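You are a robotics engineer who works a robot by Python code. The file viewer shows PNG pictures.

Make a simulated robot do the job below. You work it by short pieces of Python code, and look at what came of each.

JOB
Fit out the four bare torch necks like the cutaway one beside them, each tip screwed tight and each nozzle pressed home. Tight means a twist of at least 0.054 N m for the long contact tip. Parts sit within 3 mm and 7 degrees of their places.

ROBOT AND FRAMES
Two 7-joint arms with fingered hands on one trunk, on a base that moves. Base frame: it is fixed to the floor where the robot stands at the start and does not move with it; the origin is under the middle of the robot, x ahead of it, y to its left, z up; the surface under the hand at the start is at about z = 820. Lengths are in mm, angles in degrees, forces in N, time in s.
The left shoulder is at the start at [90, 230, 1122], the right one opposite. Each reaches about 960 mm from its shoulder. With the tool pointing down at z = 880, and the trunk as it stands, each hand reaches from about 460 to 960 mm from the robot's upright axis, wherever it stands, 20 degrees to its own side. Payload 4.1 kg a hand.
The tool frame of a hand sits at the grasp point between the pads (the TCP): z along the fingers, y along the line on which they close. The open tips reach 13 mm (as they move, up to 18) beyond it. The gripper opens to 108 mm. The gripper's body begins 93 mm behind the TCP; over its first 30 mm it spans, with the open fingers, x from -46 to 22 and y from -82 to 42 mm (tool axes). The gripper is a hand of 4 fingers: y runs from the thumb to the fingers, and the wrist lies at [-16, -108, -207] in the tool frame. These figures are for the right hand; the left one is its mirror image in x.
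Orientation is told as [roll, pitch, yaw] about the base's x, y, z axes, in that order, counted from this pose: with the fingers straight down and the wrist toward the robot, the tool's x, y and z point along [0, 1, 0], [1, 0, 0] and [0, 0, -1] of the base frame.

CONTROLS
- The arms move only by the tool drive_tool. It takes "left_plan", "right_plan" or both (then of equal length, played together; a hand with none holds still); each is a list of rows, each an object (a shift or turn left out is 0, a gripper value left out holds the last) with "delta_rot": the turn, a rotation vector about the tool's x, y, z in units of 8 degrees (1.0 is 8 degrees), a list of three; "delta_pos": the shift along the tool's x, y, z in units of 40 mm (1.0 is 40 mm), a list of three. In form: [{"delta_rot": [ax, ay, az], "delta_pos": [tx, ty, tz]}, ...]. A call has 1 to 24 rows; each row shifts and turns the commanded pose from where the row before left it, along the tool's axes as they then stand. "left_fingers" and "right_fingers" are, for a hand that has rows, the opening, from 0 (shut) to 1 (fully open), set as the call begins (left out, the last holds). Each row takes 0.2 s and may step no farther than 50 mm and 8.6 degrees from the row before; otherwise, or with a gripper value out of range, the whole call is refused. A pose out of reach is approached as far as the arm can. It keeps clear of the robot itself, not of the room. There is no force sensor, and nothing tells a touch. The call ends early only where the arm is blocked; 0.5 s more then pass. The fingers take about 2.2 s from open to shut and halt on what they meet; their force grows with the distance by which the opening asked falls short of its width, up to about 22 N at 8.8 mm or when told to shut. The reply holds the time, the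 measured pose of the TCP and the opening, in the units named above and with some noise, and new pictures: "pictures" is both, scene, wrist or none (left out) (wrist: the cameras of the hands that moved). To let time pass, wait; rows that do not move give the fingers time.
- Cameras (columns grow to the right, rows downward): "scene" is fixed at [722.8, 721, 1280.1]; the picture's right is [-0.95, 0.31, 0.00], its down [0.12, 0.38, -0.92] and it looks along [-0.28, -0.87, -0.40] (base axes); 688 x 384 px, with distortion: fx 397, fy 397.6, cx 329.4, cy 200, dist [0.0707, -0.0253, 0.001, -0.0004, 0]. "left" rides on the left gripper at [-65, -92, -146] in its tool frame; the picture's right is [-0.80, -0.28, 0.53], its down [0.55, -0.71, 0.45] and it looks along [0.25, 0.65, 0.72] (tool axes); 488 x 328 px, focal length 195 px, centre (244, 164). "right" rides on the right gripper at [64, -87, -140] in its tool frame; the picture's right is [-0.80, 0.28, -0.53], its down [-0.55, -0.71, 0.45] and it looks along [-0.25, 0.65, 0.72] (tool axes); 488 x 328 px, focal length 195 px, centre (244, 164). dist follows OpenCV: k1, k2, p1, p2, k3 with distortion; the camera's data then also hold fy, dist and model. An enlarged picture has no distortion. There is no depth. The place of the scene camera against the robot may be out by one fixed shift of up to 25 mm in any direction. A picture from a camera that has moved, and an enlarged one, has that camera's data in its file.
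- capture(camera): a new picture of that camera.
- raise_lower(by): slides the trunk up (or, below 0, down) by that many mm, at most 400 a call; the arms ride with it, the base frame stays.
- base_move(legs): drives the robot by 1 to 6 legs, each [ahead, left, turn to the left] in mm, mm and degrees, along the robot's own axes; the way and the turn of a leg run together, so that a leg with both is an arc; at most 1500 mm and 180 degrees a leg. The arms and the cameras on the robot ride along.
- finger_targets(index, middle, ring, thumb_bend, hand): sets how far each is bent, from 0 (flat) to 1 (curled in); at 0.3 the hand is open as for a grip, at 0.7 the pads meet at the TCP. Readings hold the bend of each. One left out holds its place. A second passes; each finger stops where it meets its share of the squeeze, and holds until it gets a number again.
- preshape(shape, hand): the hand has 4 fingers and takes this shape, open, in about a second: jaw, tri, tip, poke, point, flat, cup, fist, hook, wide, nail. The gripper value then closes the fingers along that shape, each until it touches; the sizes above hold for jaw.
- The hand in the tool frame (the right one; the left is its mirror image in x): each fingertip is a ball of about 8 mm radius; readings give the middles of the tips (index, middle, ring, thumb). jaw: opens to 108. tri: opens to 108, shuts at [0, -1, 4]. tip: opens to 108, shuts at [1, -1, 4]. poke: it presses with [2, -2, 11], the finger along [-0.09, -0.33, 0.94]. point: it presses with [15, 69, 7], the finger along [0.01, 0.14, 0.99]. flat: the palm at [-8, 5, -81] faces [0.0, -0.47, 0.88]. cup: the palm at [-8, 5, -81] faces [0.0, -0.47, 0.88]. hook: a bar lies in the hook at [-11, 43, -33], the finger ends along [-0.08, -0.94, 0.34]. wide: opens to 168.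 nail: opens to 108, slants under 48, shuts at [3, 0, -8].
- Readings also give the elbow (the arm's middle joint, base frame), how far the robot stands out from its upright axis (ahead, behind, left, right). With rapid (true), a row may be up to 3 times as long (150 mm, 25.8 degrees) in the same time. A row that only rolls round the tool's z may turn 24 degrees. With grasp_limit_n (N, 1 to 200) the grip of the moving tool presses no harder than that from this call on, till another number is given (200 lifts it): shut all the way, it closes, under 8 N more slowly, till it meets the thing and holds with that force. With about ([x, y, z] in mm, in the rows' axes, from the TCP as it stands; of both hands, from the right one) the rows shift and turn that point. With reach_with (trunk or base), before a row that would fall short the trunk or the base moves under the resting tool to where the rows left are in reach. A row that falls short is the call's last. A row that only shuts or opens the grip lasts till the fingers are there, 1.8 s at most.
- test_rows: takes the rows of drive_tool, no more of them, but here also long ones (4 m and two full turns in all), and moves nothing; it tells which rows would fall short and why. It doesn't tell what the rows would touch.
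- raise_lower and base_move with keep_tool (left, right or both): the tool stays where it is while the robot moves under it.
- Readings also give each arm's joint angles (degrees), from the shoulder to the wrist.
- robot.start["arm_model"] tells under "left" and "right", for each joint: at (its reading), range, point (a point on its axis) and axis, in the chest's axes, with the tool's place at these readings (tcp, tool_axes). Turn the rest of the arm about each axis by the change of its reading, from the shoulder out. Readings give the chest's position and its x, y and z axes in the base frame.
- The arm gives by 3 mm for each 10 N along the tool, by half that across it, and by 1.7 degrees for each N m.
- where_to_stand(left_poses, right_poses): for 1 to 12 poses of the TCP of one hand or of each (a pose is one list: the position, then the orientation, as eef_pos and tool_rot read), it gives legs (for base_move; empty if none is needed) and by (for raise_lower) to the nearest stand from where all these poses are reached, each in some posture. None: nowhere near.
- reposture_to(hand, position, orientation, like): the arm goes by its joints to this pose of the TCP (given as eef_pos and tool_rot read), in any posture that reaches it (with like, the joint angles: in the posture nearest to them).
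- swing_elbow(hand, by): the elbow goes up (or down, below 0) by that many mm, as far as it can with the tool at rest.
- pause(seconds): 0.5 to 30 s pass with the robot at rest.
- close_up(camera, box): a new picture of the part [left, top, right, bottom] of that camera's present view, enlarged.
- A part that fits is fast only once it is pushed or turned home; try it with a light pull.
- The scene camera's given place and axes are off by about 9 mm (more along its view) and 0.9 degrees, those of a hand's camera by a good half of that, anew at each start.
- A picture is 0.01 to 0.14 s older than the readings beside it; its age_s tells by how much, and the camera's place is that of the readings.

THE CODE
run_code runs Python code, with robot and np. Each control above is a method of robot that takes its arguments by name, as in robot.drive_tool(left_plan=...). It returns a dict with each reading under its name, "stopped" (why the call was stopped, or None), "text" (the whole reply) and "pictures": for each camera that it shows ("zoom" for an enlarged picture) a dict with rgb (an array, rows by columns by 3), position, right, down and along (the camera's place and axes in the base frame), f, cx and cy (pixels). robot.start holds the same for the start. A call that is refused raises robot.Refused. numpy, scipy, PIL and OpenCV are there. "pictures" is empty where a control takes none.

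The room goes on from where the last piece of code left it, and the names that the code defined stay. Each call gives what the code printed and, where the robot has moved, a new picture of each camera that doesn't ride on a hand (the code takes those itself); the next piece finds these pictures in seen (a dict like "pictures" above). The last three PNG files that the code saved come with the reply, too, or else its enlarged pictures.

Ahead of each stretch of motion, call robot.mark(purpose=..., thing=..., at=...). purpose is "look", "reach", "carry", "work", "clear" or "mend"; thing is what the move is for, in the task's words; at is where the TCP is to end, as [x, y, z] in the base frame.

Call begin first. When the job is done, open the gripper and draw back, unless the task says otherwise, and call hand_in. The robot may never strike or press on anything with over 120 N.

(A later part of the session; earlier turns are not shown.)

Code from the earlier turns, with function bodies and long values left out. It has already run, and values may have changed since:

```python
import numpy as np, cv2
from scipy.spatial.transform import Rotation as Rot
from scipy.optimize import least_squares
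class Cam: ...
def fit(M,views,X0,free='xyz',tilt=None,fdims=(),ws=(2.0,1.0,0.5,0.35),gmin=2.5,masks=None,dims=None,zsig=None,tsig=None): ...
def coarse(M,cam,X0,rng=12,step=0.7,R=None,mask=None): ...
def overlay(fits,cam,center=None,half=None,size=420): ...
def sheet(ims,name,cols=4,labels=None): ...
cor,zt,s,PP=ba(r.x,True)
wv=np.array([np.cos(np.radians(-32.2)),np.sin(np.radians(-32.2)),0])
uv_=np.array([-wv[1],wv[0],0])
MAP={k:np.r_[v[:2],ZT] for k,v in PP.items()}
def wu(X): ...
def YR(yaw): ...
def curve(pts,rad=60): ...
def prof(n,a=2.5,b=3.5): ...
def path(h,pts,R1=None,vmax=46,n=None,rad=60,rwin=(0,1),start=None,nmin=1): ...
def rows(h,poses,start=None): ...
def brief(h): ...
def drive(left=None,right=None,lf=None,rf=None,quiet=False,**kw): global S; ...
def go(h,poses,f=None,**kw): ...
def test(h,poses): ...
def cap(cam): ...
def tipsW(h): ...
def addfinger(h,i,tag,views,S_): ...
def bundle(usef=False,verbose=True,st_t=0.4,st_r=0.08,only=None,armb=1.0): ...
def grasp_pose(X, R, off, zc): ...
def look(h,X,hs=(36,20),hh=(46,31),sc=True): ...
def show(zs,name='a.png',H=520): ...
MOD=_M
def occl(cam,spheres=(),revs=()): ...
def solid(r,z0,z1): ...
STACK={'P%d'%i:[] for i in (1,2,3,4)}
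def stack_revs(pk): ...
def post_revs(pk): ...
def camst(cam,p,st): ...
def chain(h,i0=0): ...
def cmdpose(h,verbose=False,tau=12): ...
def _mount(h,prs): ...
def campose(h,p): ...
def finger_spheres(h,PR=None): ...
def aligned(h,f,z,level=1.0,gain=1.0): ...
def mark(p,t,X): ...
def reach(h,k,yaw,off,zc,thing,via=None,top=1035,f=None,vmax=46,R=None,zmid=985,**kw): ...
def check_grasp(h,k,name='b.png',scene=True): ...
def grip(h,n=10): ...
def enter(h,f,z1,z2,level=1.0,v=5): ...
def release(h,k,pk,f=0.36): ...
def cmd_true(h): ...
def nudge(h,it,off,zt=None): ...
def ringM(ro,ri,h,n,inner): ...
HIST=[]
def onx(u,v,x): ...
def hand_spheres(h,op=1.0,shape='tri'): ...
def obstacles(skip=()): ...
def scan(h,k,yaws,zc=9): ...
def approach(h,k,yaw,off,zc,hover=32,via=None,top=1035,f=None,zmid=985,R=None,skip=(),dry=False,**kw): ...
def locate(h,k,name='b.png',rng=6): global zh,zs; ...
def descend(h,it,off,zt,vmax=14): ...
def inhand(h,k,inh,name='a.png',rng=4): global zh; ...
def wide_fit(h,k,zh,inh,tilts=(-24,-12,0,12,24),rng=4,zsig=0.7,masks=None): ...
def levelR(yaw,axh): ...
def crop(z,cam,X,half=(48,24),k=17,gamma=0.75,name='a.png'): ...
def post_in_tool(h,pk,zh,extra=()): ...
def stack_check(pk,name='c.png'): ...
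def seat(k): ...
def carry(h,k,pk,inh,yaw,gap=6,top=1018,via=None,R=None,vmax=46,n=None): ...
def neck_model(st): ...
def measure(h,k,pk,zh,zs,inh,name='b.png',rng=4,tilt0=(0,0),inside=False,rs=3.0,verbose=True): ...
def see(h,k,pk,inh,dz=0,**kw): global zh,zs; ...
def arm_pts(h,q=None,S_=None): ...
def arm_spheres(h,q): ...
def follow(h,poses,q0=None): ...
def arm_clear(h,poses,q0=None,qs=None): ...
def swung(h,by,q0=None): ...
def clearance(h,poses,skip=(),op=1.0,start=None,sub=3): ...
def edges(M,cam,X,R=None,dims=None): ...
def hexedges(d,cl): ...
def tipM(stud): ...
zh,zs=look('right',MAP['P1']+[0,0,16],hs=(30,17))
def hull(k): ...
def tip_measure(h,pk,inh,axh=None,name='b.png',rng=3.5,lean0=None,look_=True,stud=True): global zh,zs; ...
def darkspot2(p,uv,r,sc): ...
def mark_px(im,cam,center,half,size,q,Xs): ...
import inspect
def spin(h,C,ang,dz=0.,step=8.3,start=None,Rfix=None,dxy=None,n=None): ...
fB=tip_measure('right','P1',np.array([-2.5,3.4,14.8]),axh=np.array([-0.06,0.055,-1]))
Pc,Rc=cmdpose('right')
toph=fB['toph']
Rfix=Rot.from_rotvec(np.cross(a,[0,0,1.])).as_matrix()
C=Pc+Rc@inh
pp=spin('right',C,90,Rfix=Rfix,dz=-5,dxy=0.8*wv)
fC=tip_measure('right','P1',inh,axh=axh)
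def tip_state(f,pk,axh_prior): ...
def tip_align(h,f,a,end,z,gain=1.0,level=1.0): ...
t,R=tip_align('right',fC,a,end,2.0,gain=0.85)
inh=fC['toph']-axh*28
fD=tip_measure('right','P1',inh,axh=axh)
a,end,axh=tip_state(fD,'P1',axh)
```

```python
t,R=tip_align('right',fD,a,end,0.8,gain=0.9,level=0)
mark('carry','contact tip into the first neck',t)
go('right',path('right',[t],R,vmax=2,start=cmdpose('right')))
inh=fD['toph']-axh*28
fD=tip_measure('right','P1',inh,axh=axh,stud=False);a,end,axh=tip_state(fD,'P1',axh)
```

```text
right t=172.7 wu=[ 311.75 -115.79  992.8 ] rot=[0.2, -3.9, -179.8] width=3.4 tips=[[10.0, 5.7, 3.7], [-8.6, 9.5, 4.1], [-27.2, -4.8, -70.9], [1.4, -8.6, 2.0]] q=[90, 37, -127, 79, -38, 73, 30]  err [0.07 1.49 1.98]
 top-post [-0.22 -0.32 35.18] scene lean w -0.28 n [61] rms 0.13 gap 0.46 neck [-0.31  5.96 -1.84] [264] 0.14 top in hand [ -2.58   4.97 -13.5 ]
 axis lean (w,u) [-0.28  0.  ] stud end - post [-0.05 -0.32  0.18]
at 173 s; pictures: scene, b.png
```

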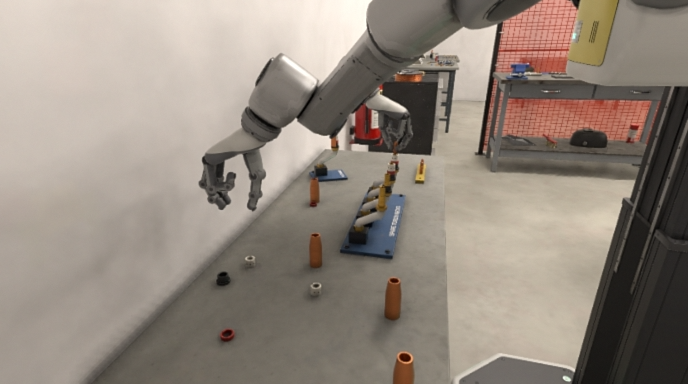

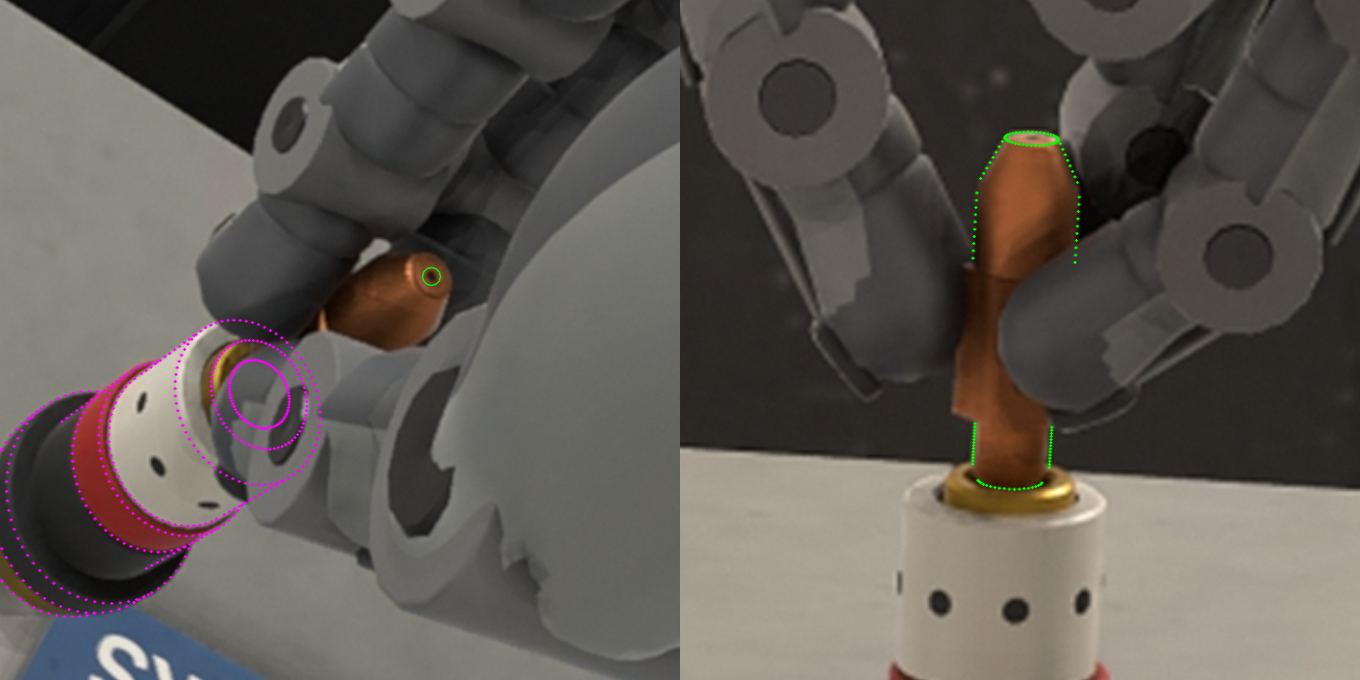

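```python
t,R=tip_align('right',fD,a,end,-3.3,gain=0.6,level=0)
mark('carry','contact tip into the first neck',t)
go('right',path('right',[t],R,vmax=2,start=cmdpose('right')))
fD=tip_measure('right','P1',inh,axh=axh,stud=False);a,end,axh_=tip_state(fD,'P1',axh)
```

```text
right t=173.8 wu=[ 311.56 -115.67  990.3 ] rot=[0.2, -3.8, -179.9] width=3.2 tips=[[9.1, 6.4, 3.7], [-9.9, 9.1, 4.3], [-27.2, -4.8, -70.9], [1.4, -8.6, 2.0]] q=[90, 36, -127, 79, -38, 73, 30]  err [-0.15  1.28  2.87]
 top-post [-0.1   0.17 33.88] scene lean w -0.37 n [59] rms 0.1 gap 0.44 neck [-0.22  3.55 -1.8 ] [252] 0.14 top in hand [ -2.6    4.96 -14.07]
 axis lean (w,u) [-0.35  0.  ] stud end - post [ 0.12  0.17 -1.12]
at 174 s; pictures: scene, b.png
```

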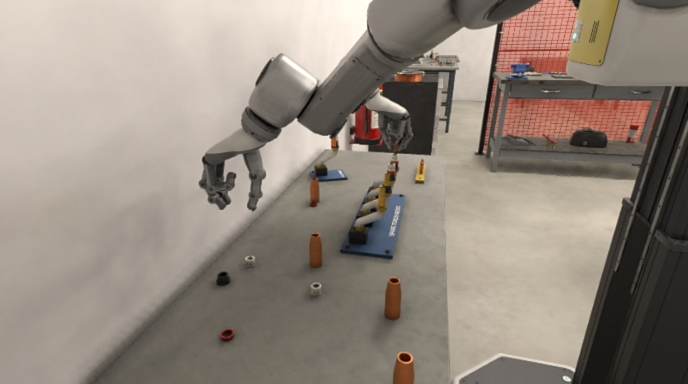

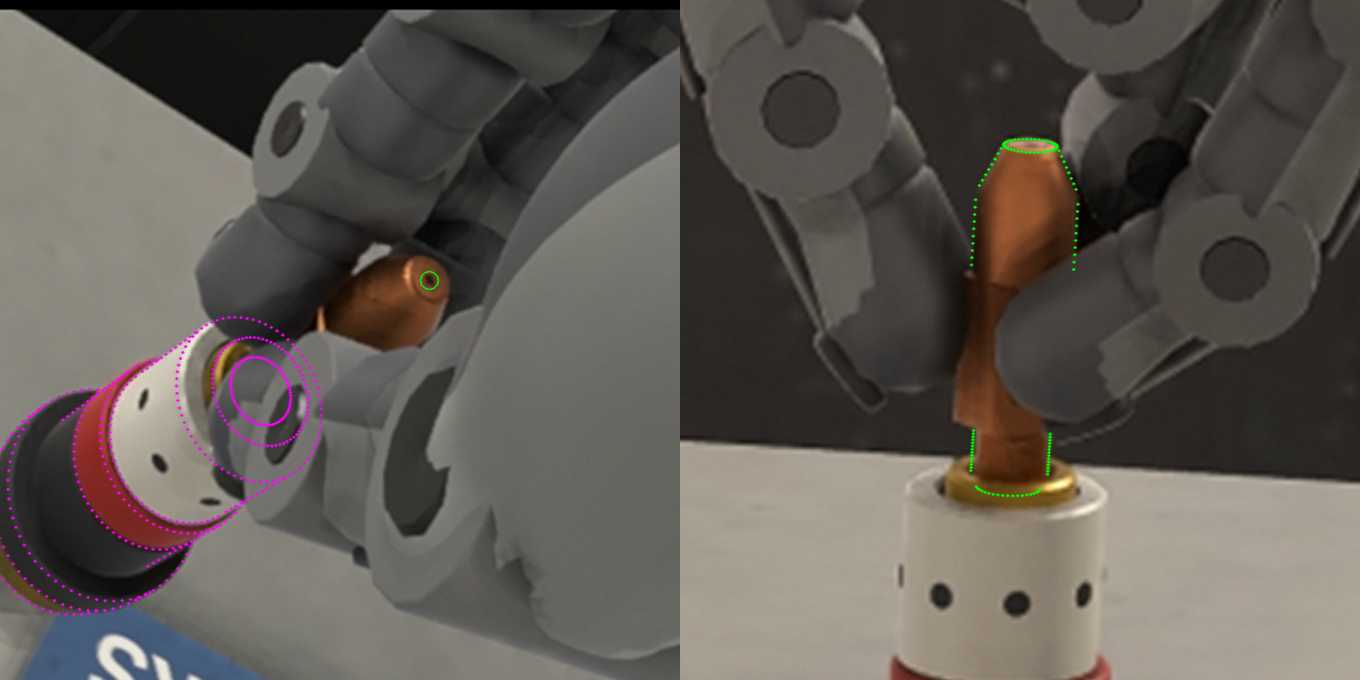

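```python
Pc,Rc=cmdpose('right');print(wu(Pc),wu(cmd_true('right')[0]) if isinstance(cmd_true('right'),tuple) else cmd_true('right'))
C=Pc+Rc@(fD['toph']-axh*28)
pp=spin('right',C,-90,dz=0.3,dxy=0.5*wv-0.5*uv_)
mark('work','screw the contact tip into the first neck',pp[-1][0])
go('right',pp)
fE=tip_measure('right','P1',fD['toph']-axh*28,axh=axh,stud=False);a,end,axh_=tip_state(fE,'P1',axh)
```

```text
[ 311.7  -116.84  987.55] [ 311.26 -116.82  987.75]
right t=176.9 wu=[ 306.13 -118.5   988.8 ] rot=[0.0, -3.9, 90.0] width=2.4 tips=[[10.1, 6.9, 4.0], [-9.9, 9.1, 4.3], [-27.2, -4.8, -70.9], [0.7, -8.6, 2.2]] q=[79, 63, -122, 107, -17, 16, 74]  err [0.43 0.1  0.95]
<string>:134: RuntimeWarning: Mean of empty slice.
numpy/_core/_methods.py:136: RuntimeWarning: invalid value encountered in divide
  ret = um.true_divide(
numpy/_core/fromnumeric.py:3860: RuntimeWarning: Mean of empty slice.
  return _methods._mean(a, axis=axis, dtype=dtype,
numpy/_core/_methods.py:144: RuntimeWarning: invalid value encountered in scalar divide
  ret = ret.dtype.type(ret / rcount)
 top-post [-0.18  0.46 32.71] scene lean w -0.15 n [0] rms nan gap 0.0 neck [ 1.31  1.5  -0.51] [229] 0.15 top in hand [ -2.29   5.23 -14.23]
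 axis lean (w,u) [-0.14  0.27] stud end - post [-0.09  0.29 -2.29]
at 177 s; pictures: scene, b.png
```

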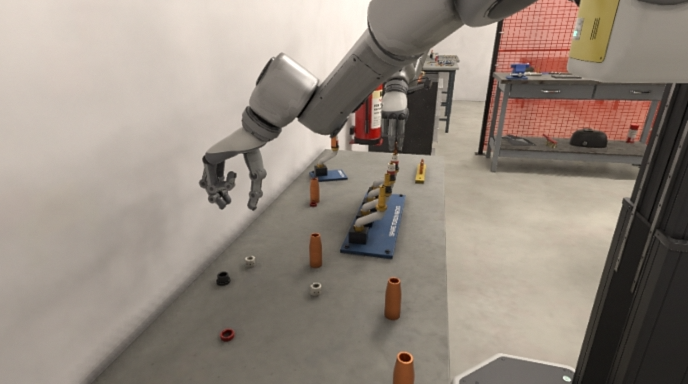

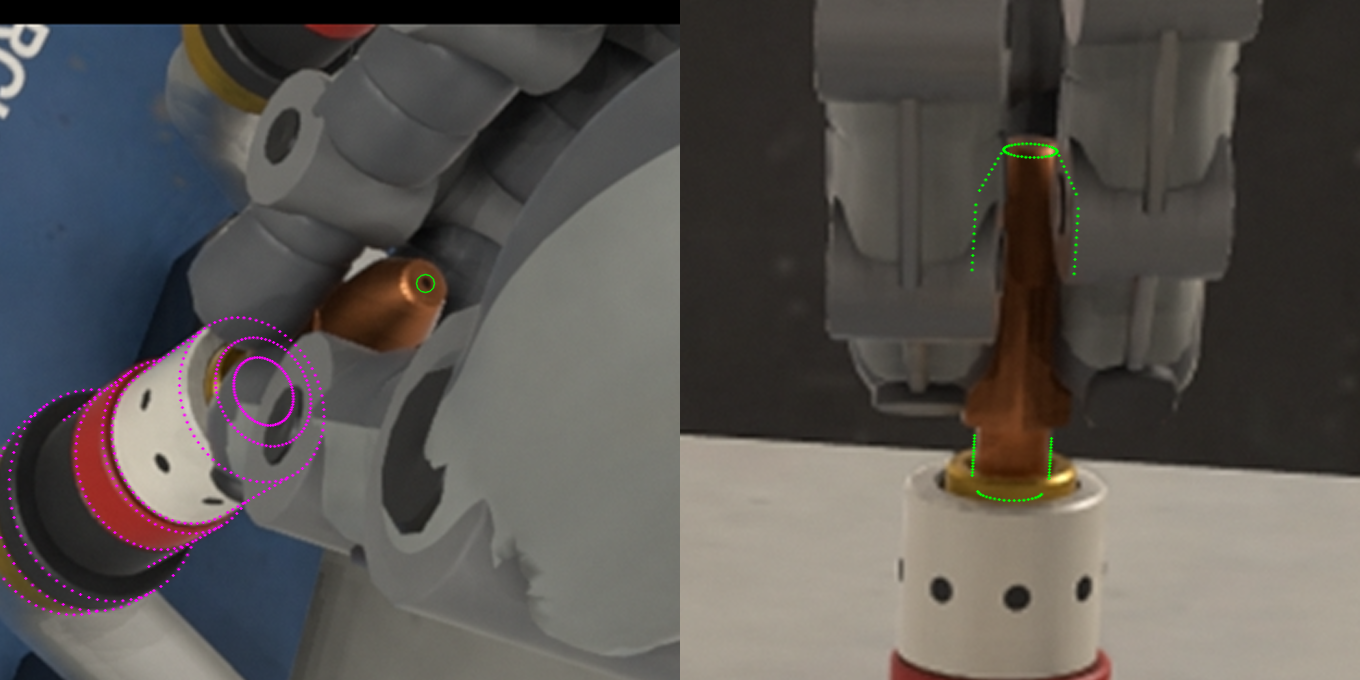

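```python
Pc,Rc=cmdpose('right')
C=Pc+Rc@(fE['toph']-axh*28)
pp=spin('right',C,-90,dz=-1.6,dxy=-0.5*wv-0.3*uv_)
mark('work','screw the contact tip into the first neck',pp[-1][0])
go('right',pp)
fE=tip_measure('right','P1',fD['toph']-axh*28,axh=axh,stud=False);a,end,axh_=tip_state(fE,'P1',axh)
```

```text
right t=180.0 wu=[ 301.71 -113.36  989.6 ] rot=[0.0, -3.9, 0.1] width=3.1 tips=[[10.1, 6.9, 4.0], [-9.0, 9.8, 4.3], [-27.2, -4.8, -70.9], [0.7, -8.6, 2.2]] q=[64, 55, -110, 135, 5, -80, 118]  err [-1.7  -0.92  3.26]
 top-post [ 0.04 -0.14 32.91] scene lean w 0.25 n [56] rms 0.09 gap 0.45 neck [-0.86 -0.15 -0.07] [233] 0.15 top in hand [ -1.93   4.44 -15.41]
 axis lean (w,u) [0.25 0.01] stud end - post [-0.11 -0.14 -2.09]
at 180 s; pictures: scene, b.png
```

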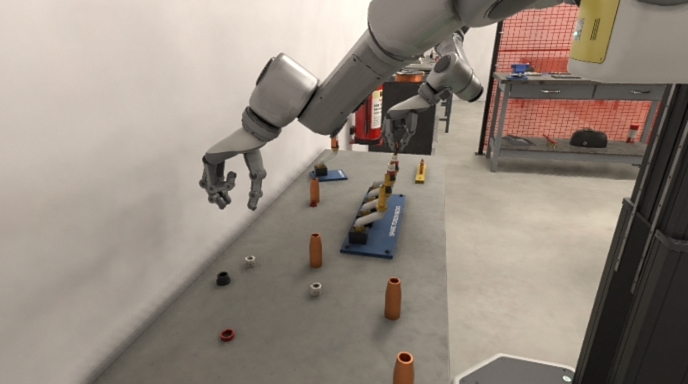

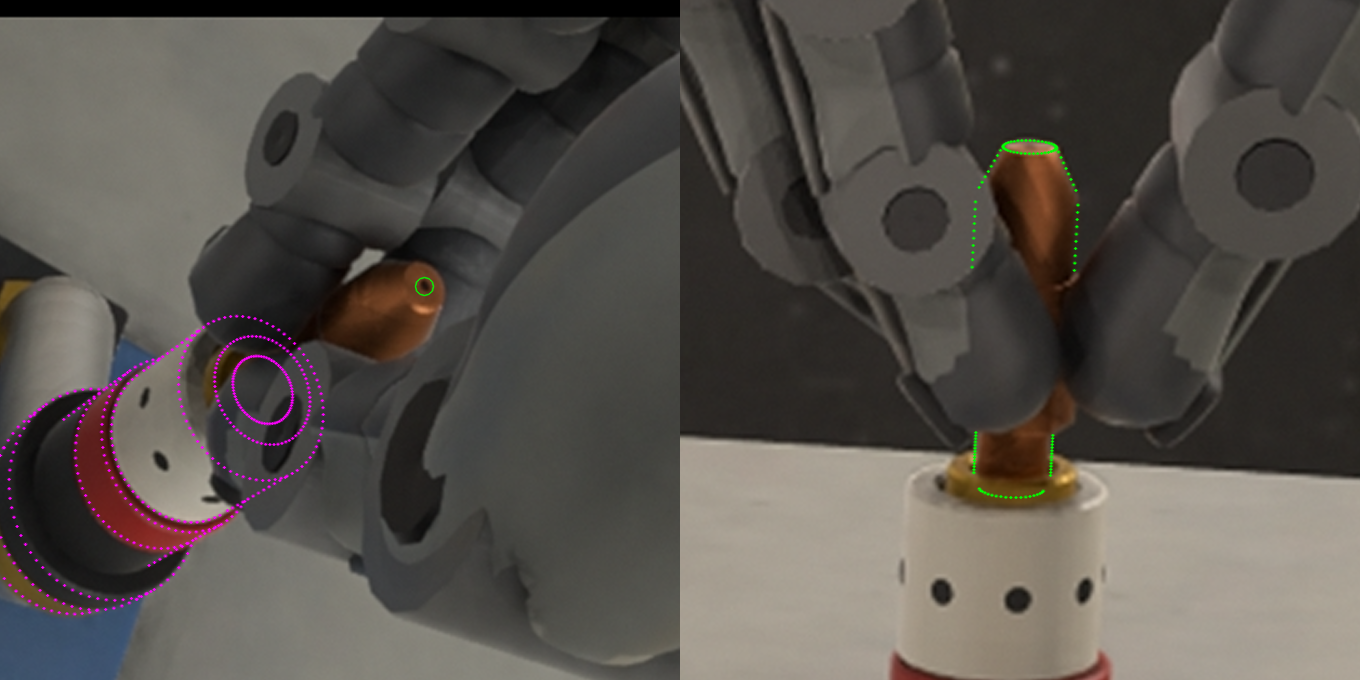

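```python
DD={('right','P1'):{0:(-0.2,0.3,-1),90:(1.9,1.9,-0.5),180:(-1.4,4.2,-2),270:(-1.5,2.5,-2)}}
def ddat(h,pk,y):
    T=DD[(h,pk)];ks=sorted(T);v=np.array([np.interp(y,ks,[T[k][j] for k in ks]) for j in range(3)])
    return v[0]*wv+v[1]*uv_+[0,0,v[2]]
GI=np.array([-0.3,1.5,15.3])   # shoulder of the tip in the tool frame while screwing
def stroke(h,pk,y0,y1,z0,z1,step=15,gi=None,blend=None,nb=3):
    gi=GI if gi is None else gi;n=1
    while np.diff(np.r_[0,prof(n,1.8,2)]).max()*abs(y1-y0)>step: n+=1
    out=[]
    for t in prof(n,1.8,2):
        y=y0+(y1-y0)*t;R=YR(y);out.append((MAP[pk]+ddat(h,pk,y)+[0,0,z0+(z1-z0)*t]-R@gi,R))
    if blend is not None:
        P0,R0=blend;Pn=MAP[pk]+ddat(h,pk,y0)+[0,0,z0]-YR(y0)@gi;dP=P0-Pn;rv=Rot.from_matrix(YR(y0).T@R0).as_rotvec()
        out=[(p+dP*max(0,1-(i+1)/nb),r@Rot.from_rotvec(rv*max(0,1-(i+1)/nb)).as_matrix()) for i,(p,r) in enumerate(out)]
    return out
st=cmdpose('right')
pp=[st]+stroke('right','P1',0,270,4.9,4.9,step=22,blend=st)
print(len(pp),test('right',pp)[:200]);print(clearance('right',pp,op=0.25,start=st,skip=('P1','P1n'))[:4])
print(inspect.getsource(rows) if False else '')
print([np.round(r['delta_pos'],3).tolist() for r in rows('right',pp)][:5])
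import dis
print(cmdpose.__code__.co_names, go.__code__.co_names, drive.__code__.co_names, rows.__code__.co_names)
```

```text
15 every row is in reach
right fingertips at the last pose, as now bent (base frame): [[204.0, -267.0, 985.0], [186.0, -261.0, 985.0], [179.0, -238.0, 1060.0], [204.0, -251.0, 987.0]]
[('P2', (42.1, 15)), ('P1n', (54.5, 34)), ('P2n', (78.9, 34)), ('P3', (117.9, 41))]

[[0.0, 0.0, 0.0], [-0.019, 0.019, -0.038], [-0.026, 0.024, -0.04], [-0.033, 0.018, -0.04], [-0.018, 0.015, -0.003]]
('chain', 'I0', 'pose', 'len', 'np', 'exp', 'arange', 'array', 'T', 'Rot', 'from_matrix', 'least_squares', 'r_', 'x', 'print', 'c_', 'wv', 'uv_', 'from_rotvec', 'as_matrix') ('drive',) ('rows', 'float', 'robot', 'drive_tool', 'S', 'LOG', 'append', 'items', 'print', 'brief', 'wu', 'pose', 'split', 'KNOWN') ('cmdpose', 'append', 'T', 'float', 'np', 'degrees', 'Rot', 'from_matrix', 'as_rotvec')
at 180 s; pictures: scene
```

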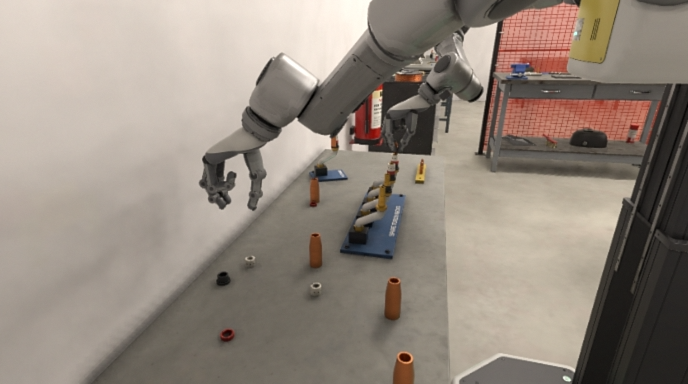

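```python
st=cmdpose('right')
p1=(MAP['P1']+ddat('right','P1',6)+[0,0,4.9]-YR(6)@GI,YR(6))
pp=[st,p1]+stroke('right','P1',6,270,4.9,4.9,step=22)
mark('work','screw the contact tip into the first neck',pp[-1][0])
try:
    go('right',pp,f=0.25)
except robot.Refused as e:
    print('refused',e)
```

```text
right t=184.6 wu=[ 306.19 -110.9   990.3 ] rot=[-0.2, 0.2, -90.1] width=26.3 tips=[[9.9, 21.0, 4.5], [-8.8, 21.0, 5.1], [-27.0, -8.2, -59.5], [-1.3, -21.4, 2.9]] q=[102, 24, -129, 97, -83, 72, -6]  err [0.96 0.19 0.29]
at 185 s; pictures: scene
```

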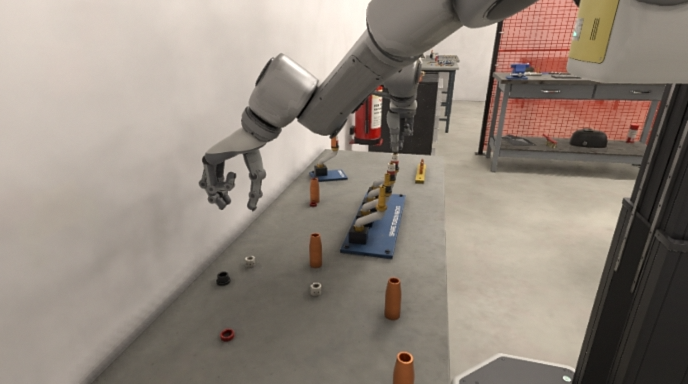

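```python
def tip_on(h,pk,zsh,name='b.png',rng=5):
    """tip standing in the neck: its height from the scene camera, its place in the tool frame from the hand camera"""
    global zh,zs
    zh,zs=look(h,MAP[pk]+[0,0,8],hh=(62,42),hs=(32,18))
    P,R=campose(h,zh);Pc,Rc=cmdpose(h);ch=Cam(zh,cor[h]);cs=Cam(zs,cor['scene']);sp=finger_spheres(h,(P,R));M=MOD['T'];H=M['dims']['h']
    X0=MAP[pk]+[0,0,zsh]
    NM=neck_model([k for k in STACK[pk] if k!='T']+['T']);mn=occl(ch,sp,[(hull('T'),X0,np.eye(3))])
    uv,s=coarse(NM,ch,MAP[pk],rng=rng,step=0.3,mask=mn)
    fn=fit(NM,[ch],ch.onz(*uv,MAP[pk][2]),free='xyz',ws=(1.0,0.6,0.4,0.3),masks=[mn],gmin=1.8,zsig=0.15);fn['col']=(255,0,255);dd=fn['X']-MAP[pk]
    ms0=occl(cs,[(c-dd,r-0.6) for c,r in sp],[r for qq in STACK if int(qq[1])>int(pk[1]) for r in post_revs(qq)])
    ms=lambda uv,W,ids: ms0(uv,W,ids)&(W[:,2]>8)
    try:
        uv,s=coarse(M,cs,X0,rng=2,step=0.2,mask=ms);o,d=cs.ray(*uv)
        f2=fit(M,[cs],o+d*np.linalg.norm(X0-o),free='xz',masks=[ms],ws=(0.8,0.5,0.35),gmin=1.8)
        o,d=cs.ray(*cs.proj(f2['X']+[0,0,H]));tt=o+d*((MAP[pk]-o)@uv_)/(d@uv_)
        z=tt[2]-H-MAP[pk][2];ww=(tt-MAP[pk])@wv-0.13
    except Exception as e:
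        f2=dict(X=X0,M=M,dims=M['dims'],tilt=(0,0),n=[0],rms=0);z=zsh;ww=0
    top=MAP[pk]+dd+[0,0,(z if f2['n'][0]>25 else zsh)+H];sc=ch.scale(top);q=darkspot2(zh,ch.proj(top),3*sc,sc)
    # the hand camera sees the neck and the top of the tip on one upright: that fixes its height
    zz=top[2]-dd[2]-MAP[pk][2]
    def res(v): return np.r_[(ch.proj(v+[0,0,zz])-q)/sc,(ch.proj(v+[0,0,-15])-ch.proj(fn['X']+[0,0,-15]))/sc,0.12*(v[2]-fn['X'][2])]
    r=least_squares(res,fn['X']);X=r.x
    sh=R.T@(X+[0,0,zz-H]-P)
    sheet([mark_px(overlay([fn],ch,center=top+[0,0,-22],half=42,size=680),ch,top+[0,0,-22],42,680,q,fn['X']),overlay([f2],cs,center=MAP[pk]+[0,0,12],half=30,size=680)],name)
    print(' shoulder over neck %.2f (n %d, w %.2f)'%(z,f2['n'][0],ww),'shoulder in tool',sh,'dd',wu(Pc+Rc@sh-[0,0,zz-H]-MAP[pk]),'neck rms',round(fn['rms'],2),fn['n'],'res',np.round(r.fun,2))
    return dict(z=z,sh=sh,dd=wu(Pc+Rc@sh-[0,0,zz-H]-MAP[pk]),n=f2['n'][0])
g=tip_on('right','P1',4.9)
```

```text
shoulder over neck 6.63 (n 24, w 0.44) shoulder in tool [-0.    3.47 15.05] dd [-1.12  0.53 -1.71] neck rms 0.16 [236] res [-0.14 -0.07  0.15  0.09  0.11]
at 185 s; pictures: b.png
```

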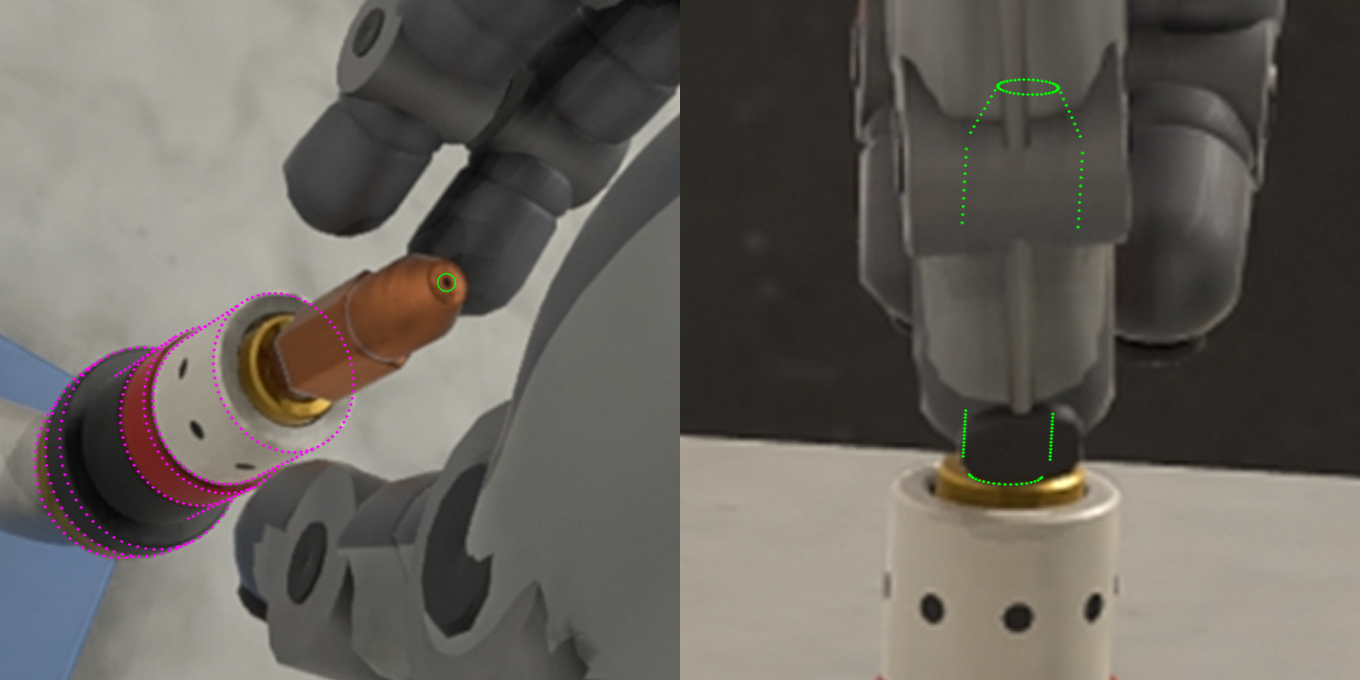

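```python
DD[('right','P1')][270]=tuple(g['dd'])
GI=np.array([-0.4,3.0,15.2])
st=cmdpose('right')
pp=[st]+stroke('right','P1',270,-45,4.9,3.2,step=16,blend=st)
print(len(pp),test('right',pp)[:24],clearance('right',pp,op=0.1,start=st,skip=('P1','P1n'))[:3])
mark('work','screw the contact tip into the first neck',pp[-1][0])
try:
    go('right',pp,f=0,grasp_limit_n=12)
    g=tip_on('right','P1',3.2)
except robot.Refused as e:
    print('refused',e)
```

```text
23 every row is in reach
ri [('P2', (43.9, 15)), ('P1n', (57.7, 12)), ('P2n', (80.1, 34))]
right t=190.3 wu=[ 303.52 -113.05  988.1 ] rot=[0.1, 0.3, -45.3] width=0.1 tips=[[10.6, 6.7, 4.0], [-9.3, 1.4, 1.2], [-27.2, -4.5, -71.7], [1.8, -7.0, 2.5]] q=[70, 43, -104, 133, 40, -104, 157]  err [-0.87 -0.66 -1.11]
 shoulder over neck 4.19 (n 50, w -0.55) shoulder in tool [-0.63  4.38 14.94] dd [ 0.55 -0.9  -1.83] neck rms 0.18 [228] res [-0.02 -0.09  0.03  0.11 -0.04]
at 190 s; pictures: scene, b.png
```

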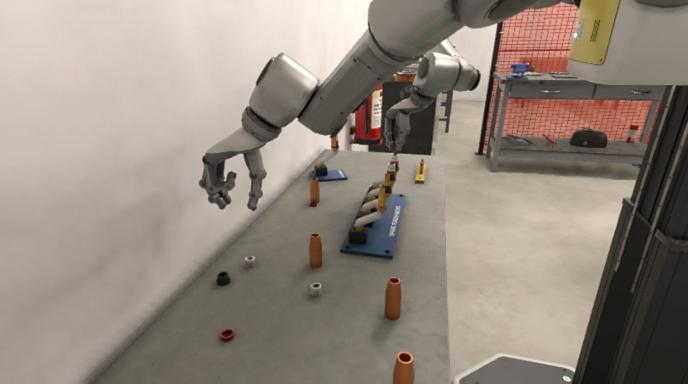

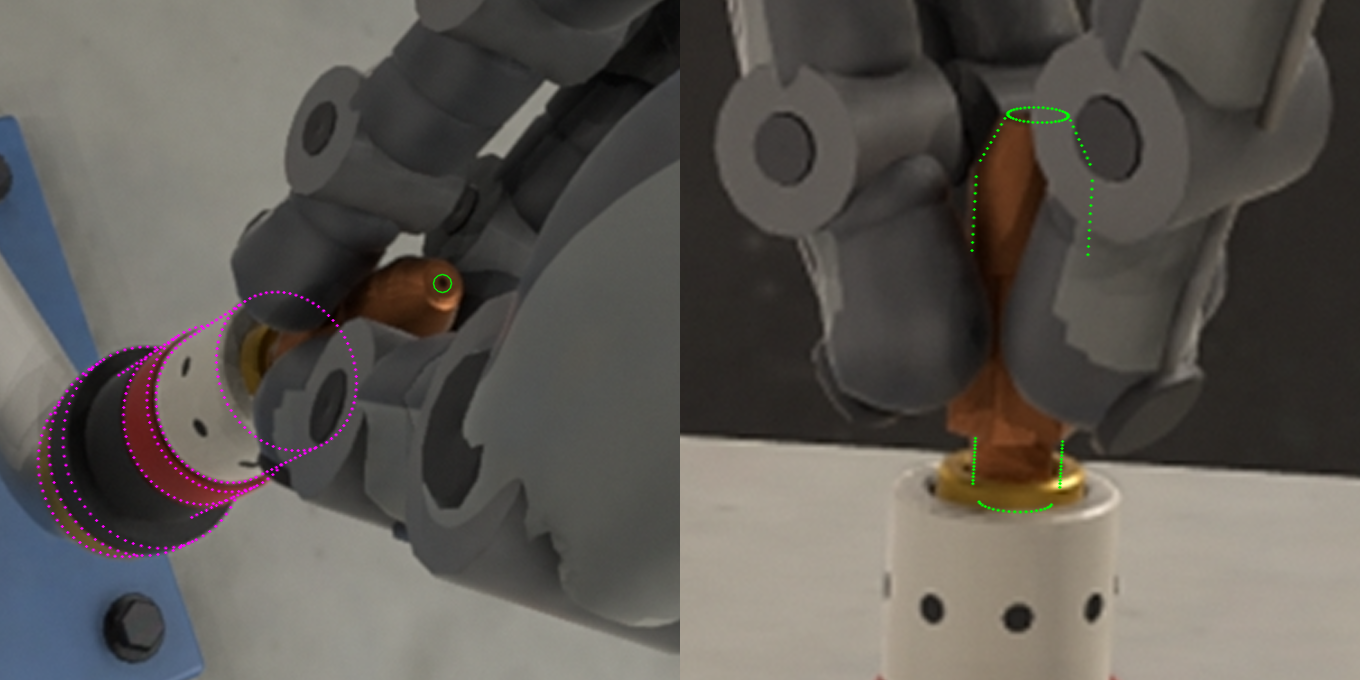

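```python
def tip_on(h,pk,zsh,name='b.png',rng=5,look_=True):
    global zh,zs
    if look_: zh,zs=look(h,MAP[pk]+[0,0,8],hh=(62,42),hs=(24,14))
    P,R=campose(h,zh);Pc,Rc=cmdpose(h);ch=Cam(zh,cor[h]);cs=Cam(zs,cor['scene']);sp=finger_spheres(h,(P,R));M=MOD['T'];H=M['dims']['h']
    X0=MAP[pk]+[0,0,zsh]
    NM=neck_model([k for k in STACK[pk] if k!='T']+['T']);mn=occl(ch,sp,[(hull('T'),X0,np.eye(3))])
    uv,s=coarse(NM,ch,MAP[pk],rng=rng,step=0.3,mask=mn)
    fn=fit(NM,[ch],ch.onz(*uv,MAP[pk][2]-1.2),free='xyz',ws=(1.0,0.6,0.4,0.3),masks=[mn],gmin=1.8,zsig=0.15);fn['col']=(255,0,255);dd=fn['X']-MAP[pk]
    top=fn['X']+[0,0,zsh+H];sc=ch.scale(top);q=darkspot2(zh,ch.proj(top),3*sc,sc)
    r=least_squares(lambda v:(ch.proj(fn['X']+[0,0,v[0]+H])-q)/sc,[zsh]);z=r.x[0]
    sh=R.T@(fn['X']+[0,0,z]-P)
    f2=dict(X=MAP[pk]+0.13*wv+[0,0,z],M=M,dims=M['dims'],tilt=(0,0))
    sheet([mark_px(overlay([fn],ch,center=top+[0,0,-22],half=42,size=680),ch,top+[0,0,-22],42,680,q,fn['X']),overlay([f2],cs,center=MAP[pk]+[0,0,11],half=24,size=680)],name)
    d=wu(Pc+Rc@sh-[0,0,z]-MAP[pk])
    print(' shoulder over neck %.2f'%z,'shoulder in tool',sh,'dd',d,'neck rms',round(fn['rms'],2),fn['n'],'res',np.round(r.fun,2))
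    return dict(z=z,sh=sh,dd=d,zh=zh,zs=zs,fn=fn)
g=tip_on('right','P1',3.2)
for hh in HIST[-4:]:
    pass
```

```text
shoulder over neck 3.72 shoulder in tool [-0.22  3.93 14.26] dd [ 0.52 -0.29 -0.68] neck rms 0.14 [227] res [-0.09 -0.15]
at 190 s; pictures: b.png
```

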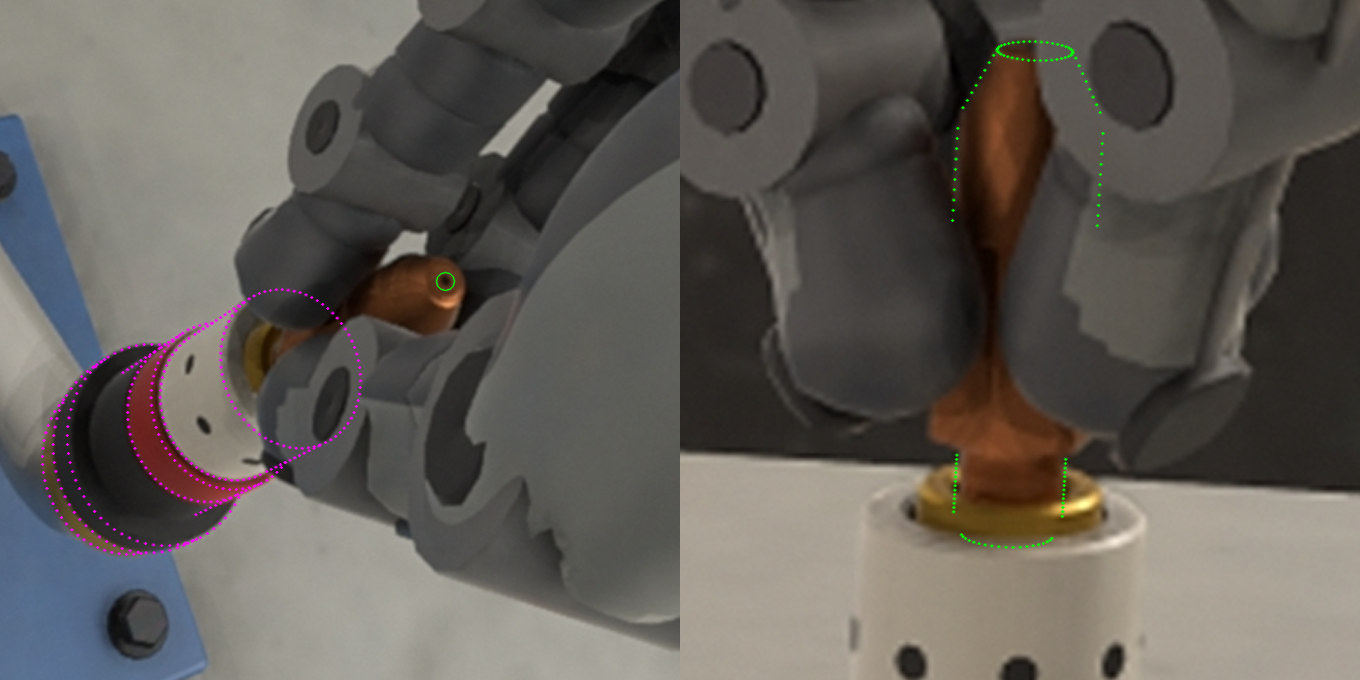

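```python
DD[('right','P1')][-45]=(0.5,-0.6,-1.2)
def windback(h,pk,y0,y1,z,f=0.23):
    st=cmdpose(h);pp=[st]+stroke(h,pk,y0,y1,z,z,step=22,blend=st)
    mark('work','screw the contact tip into the neck',pp[-1][0]);go(h,pp,f=f)
def turn(h,pk,y0,y1,z0,z1,n=10,step=16):
    st=cmdpose(h);pp=[st]+stroke(h,pk,y0,y1,z0,z1,step=step,blend=st)
    mark('work','screw the contact tip into the neck',pp[-1][0]);go(h,pp,f=0,grasp_limit_n=n)
GI=np.array([-0.2,2.0,15.0])
st=cmdpose('right');print(test('right',[st]+stroke('right','P1',-45,280,3.5,3.5,step=22,blend=st))[:60])
windback('right','P1',-45,280,3.5)
g=tip_on('right','P1',3.5)
```

```text
every row is in reach
right fingertips at the last pose, as 
right t=194.9 wu=[ 305.23 -113.51  988.8 ] rot=[-0.3, -0.1, -79.8] width=24.6 tips=[[10.7, 20.4, 4.0], [-9.6, 19.3, 5.0], [-26.4, -7.9, -60.5], [-1.1, -21.0, 3.1]] q=[102, 24, -129, 101, -90, 70, -8]  err [ 0.07 -0.95  0.19]
 shoulder over neck 4.34 shoulder in tool [-0.23  1.75 14.57] dd [-1.19  0.69 -2.08] neck rms 0.13 [237] res [-0.13 -0.24]
at 195 s; pictures: scene, b.png
```

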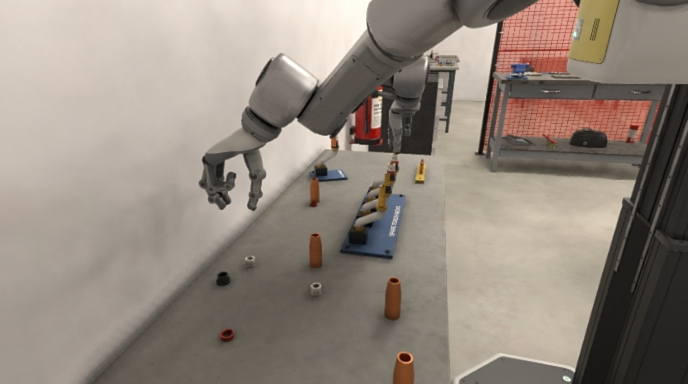

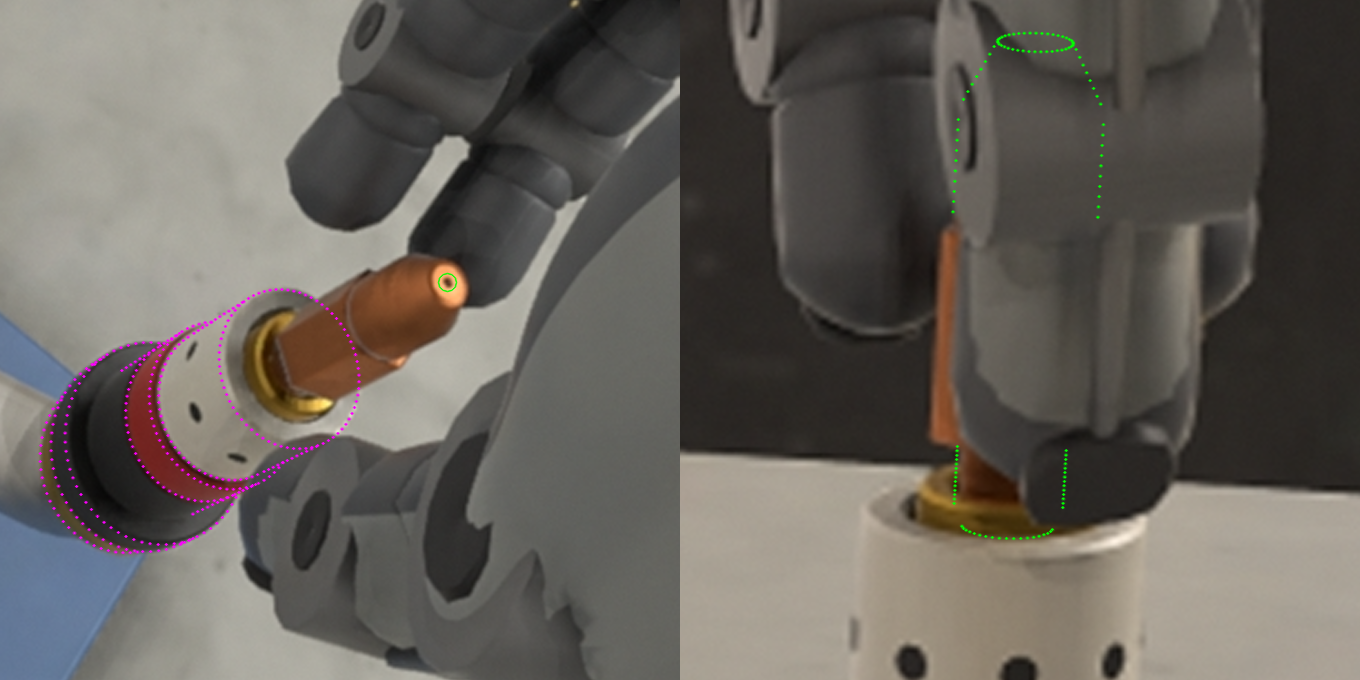

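```python
DD[('right','P1')][280]=tuple(g['dd'])
GAPS=[]
turn('right','P1',280,-45,4.0,2.9,n=10,step=16.5)
g=tip_on('right','P1',2.9);GAPS.append(g)
```

```text
right t=201.0 wu=[ 303.73 -114.69  986.9 ] rot=[-0.1, 0.0, -45.0] width=1.4 tips=[[9.0, 9.2, 3.8], [-9.3, 5.0, 4.0], [-26.6, -4.3, -71.6], [0.3, -8.4, 3.2]] q=[72, 43, -107, 132, 41, -102, 159]  err [-1.93 -0.56 -1.61]
 shoulder over neck 2.67 shoulder in tool [ 0.22  1.94 14.19] dd [ 0.64 -0.26 -0.27] neck rms 0.15 [238] res [-0.09 -0.16]
at 201 s; pictures: scene, b.png
```

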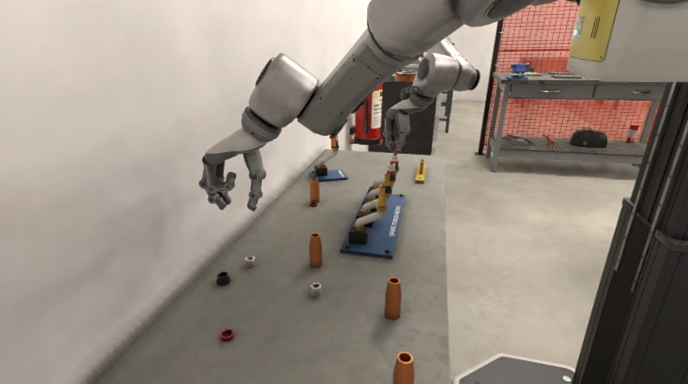

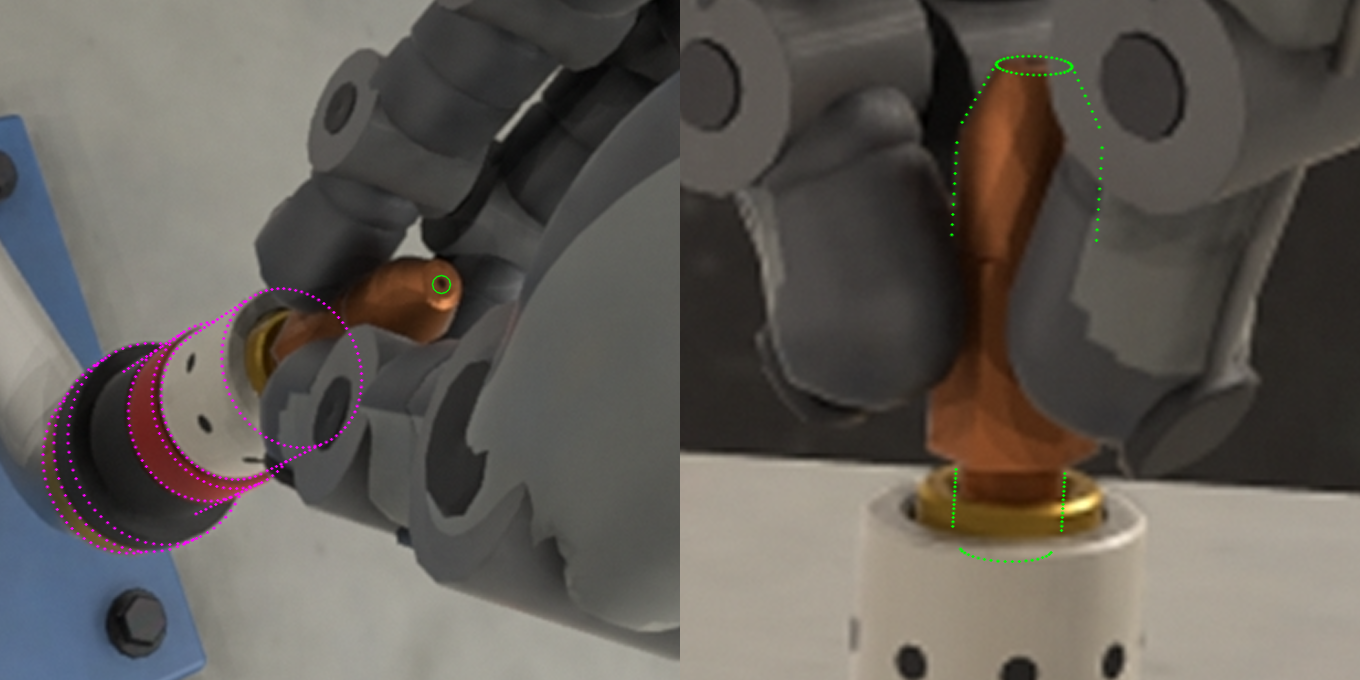

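```python
windback('right','P1',-45,280,2.7)
turn('right','P1',280,-45,2.7,1.6,n=10,step=16.5)
g=tip_on('right','P1',1.6);GAPS.append(g)
```

```text
right t=206.1 wu=[ 305.55 -111.77  989.2 ] rot=[0.2, 0.1, -80.0] width=26.2 tips=[[9.5, 19.6, 3.8], [-10.0, 20.6, 4.8], [-26.9, -6.8, -60.0], [-1.1, -20.7, 2.8]] q=[103, 23, -129, 101, -90, 70, -8]  err [0.47 0.63 1.77]
right t=212.6 wu=[ 303.8  -110.86  987.8 ] rot=[0.2, 0.3, -44.7] width=2.6 tips=[[9.2, 10.3, 3.6], [-10.1, 8.8, 3.5], [-26.5, -4.9, -70.6], [0.6, -6.8, 3.5]] q=[71, 43, -106, 132, 40, -102, 158]  err [-1.85  3.27  0.59]
 shoulder over neck 1.77 shoulder in tool [-0.75  3.69 14.82] dd [ 1.27 -2.1  -1.1 ] neck rms 0.15 [231] res [-0.12 -0.21]
at 213 s; pictures: scene, b.png
```

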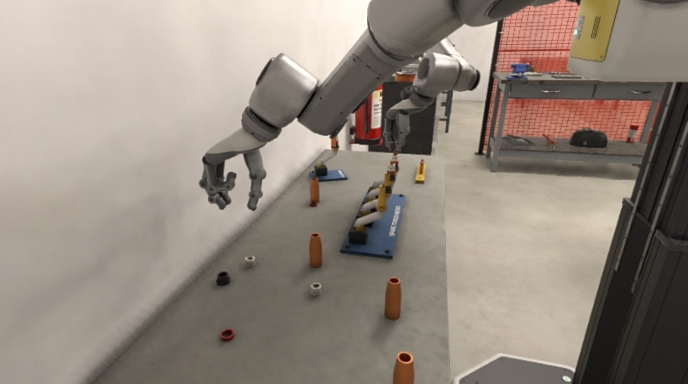

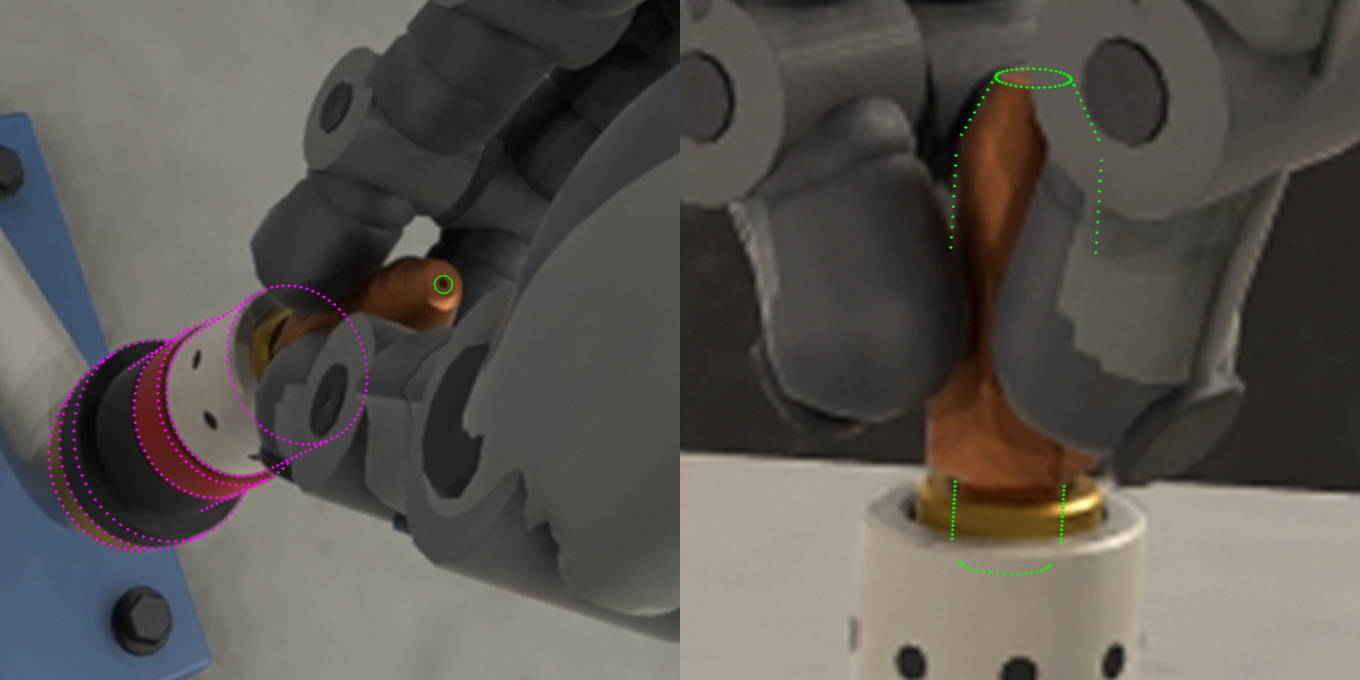

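```python
GI=np.array([-0.2,2.0,15.6])
windback('right','P1',-45,280,1.6)
turn('right','P1',280,-45,1.6,0.6,n=10,step=16.5)
g=tip_on('right','P1',0.6);GAPS.append(g)
```

```text
right t=218.4 wu=[ 305.78 -113.63  989.2 ] rot=[-0.1, 0.1, -80.2] width=25.5 tips=[[9.8, 19.8, 4.0], [-10.8, 20.2, 3.5], [-26.6, -7.6, -60.1], [-1.6, -21.2, 2.7]] q=[102, 24, -128, 101, -91, 72, -8]  err [ 0.7  -1.24  2.27]
right t=224.5 wu=[ 303.81 -113.69  988.2 ] rot=[0.0, 0.3, -44.8] width=0.0 tips=[[9.6, 8.1, 4.0], [-9.5, 4.9, 3.9], [-27.9, -3.6, -71.4], [0.7, -9.2, 3.1]] q=[71, 43, -106, 132, 40, -102, 158]  err [-1.84  0.44  1.39]
 shoulder over neck 0.91 shoulder in tool [-0.23  2.8  17.07] dd [ 0.92 -1.15 -2.86] neck rms 0.16 [226] res [-0.17 -0.3 ]
at 224 s; pictures: scene, b.png
```

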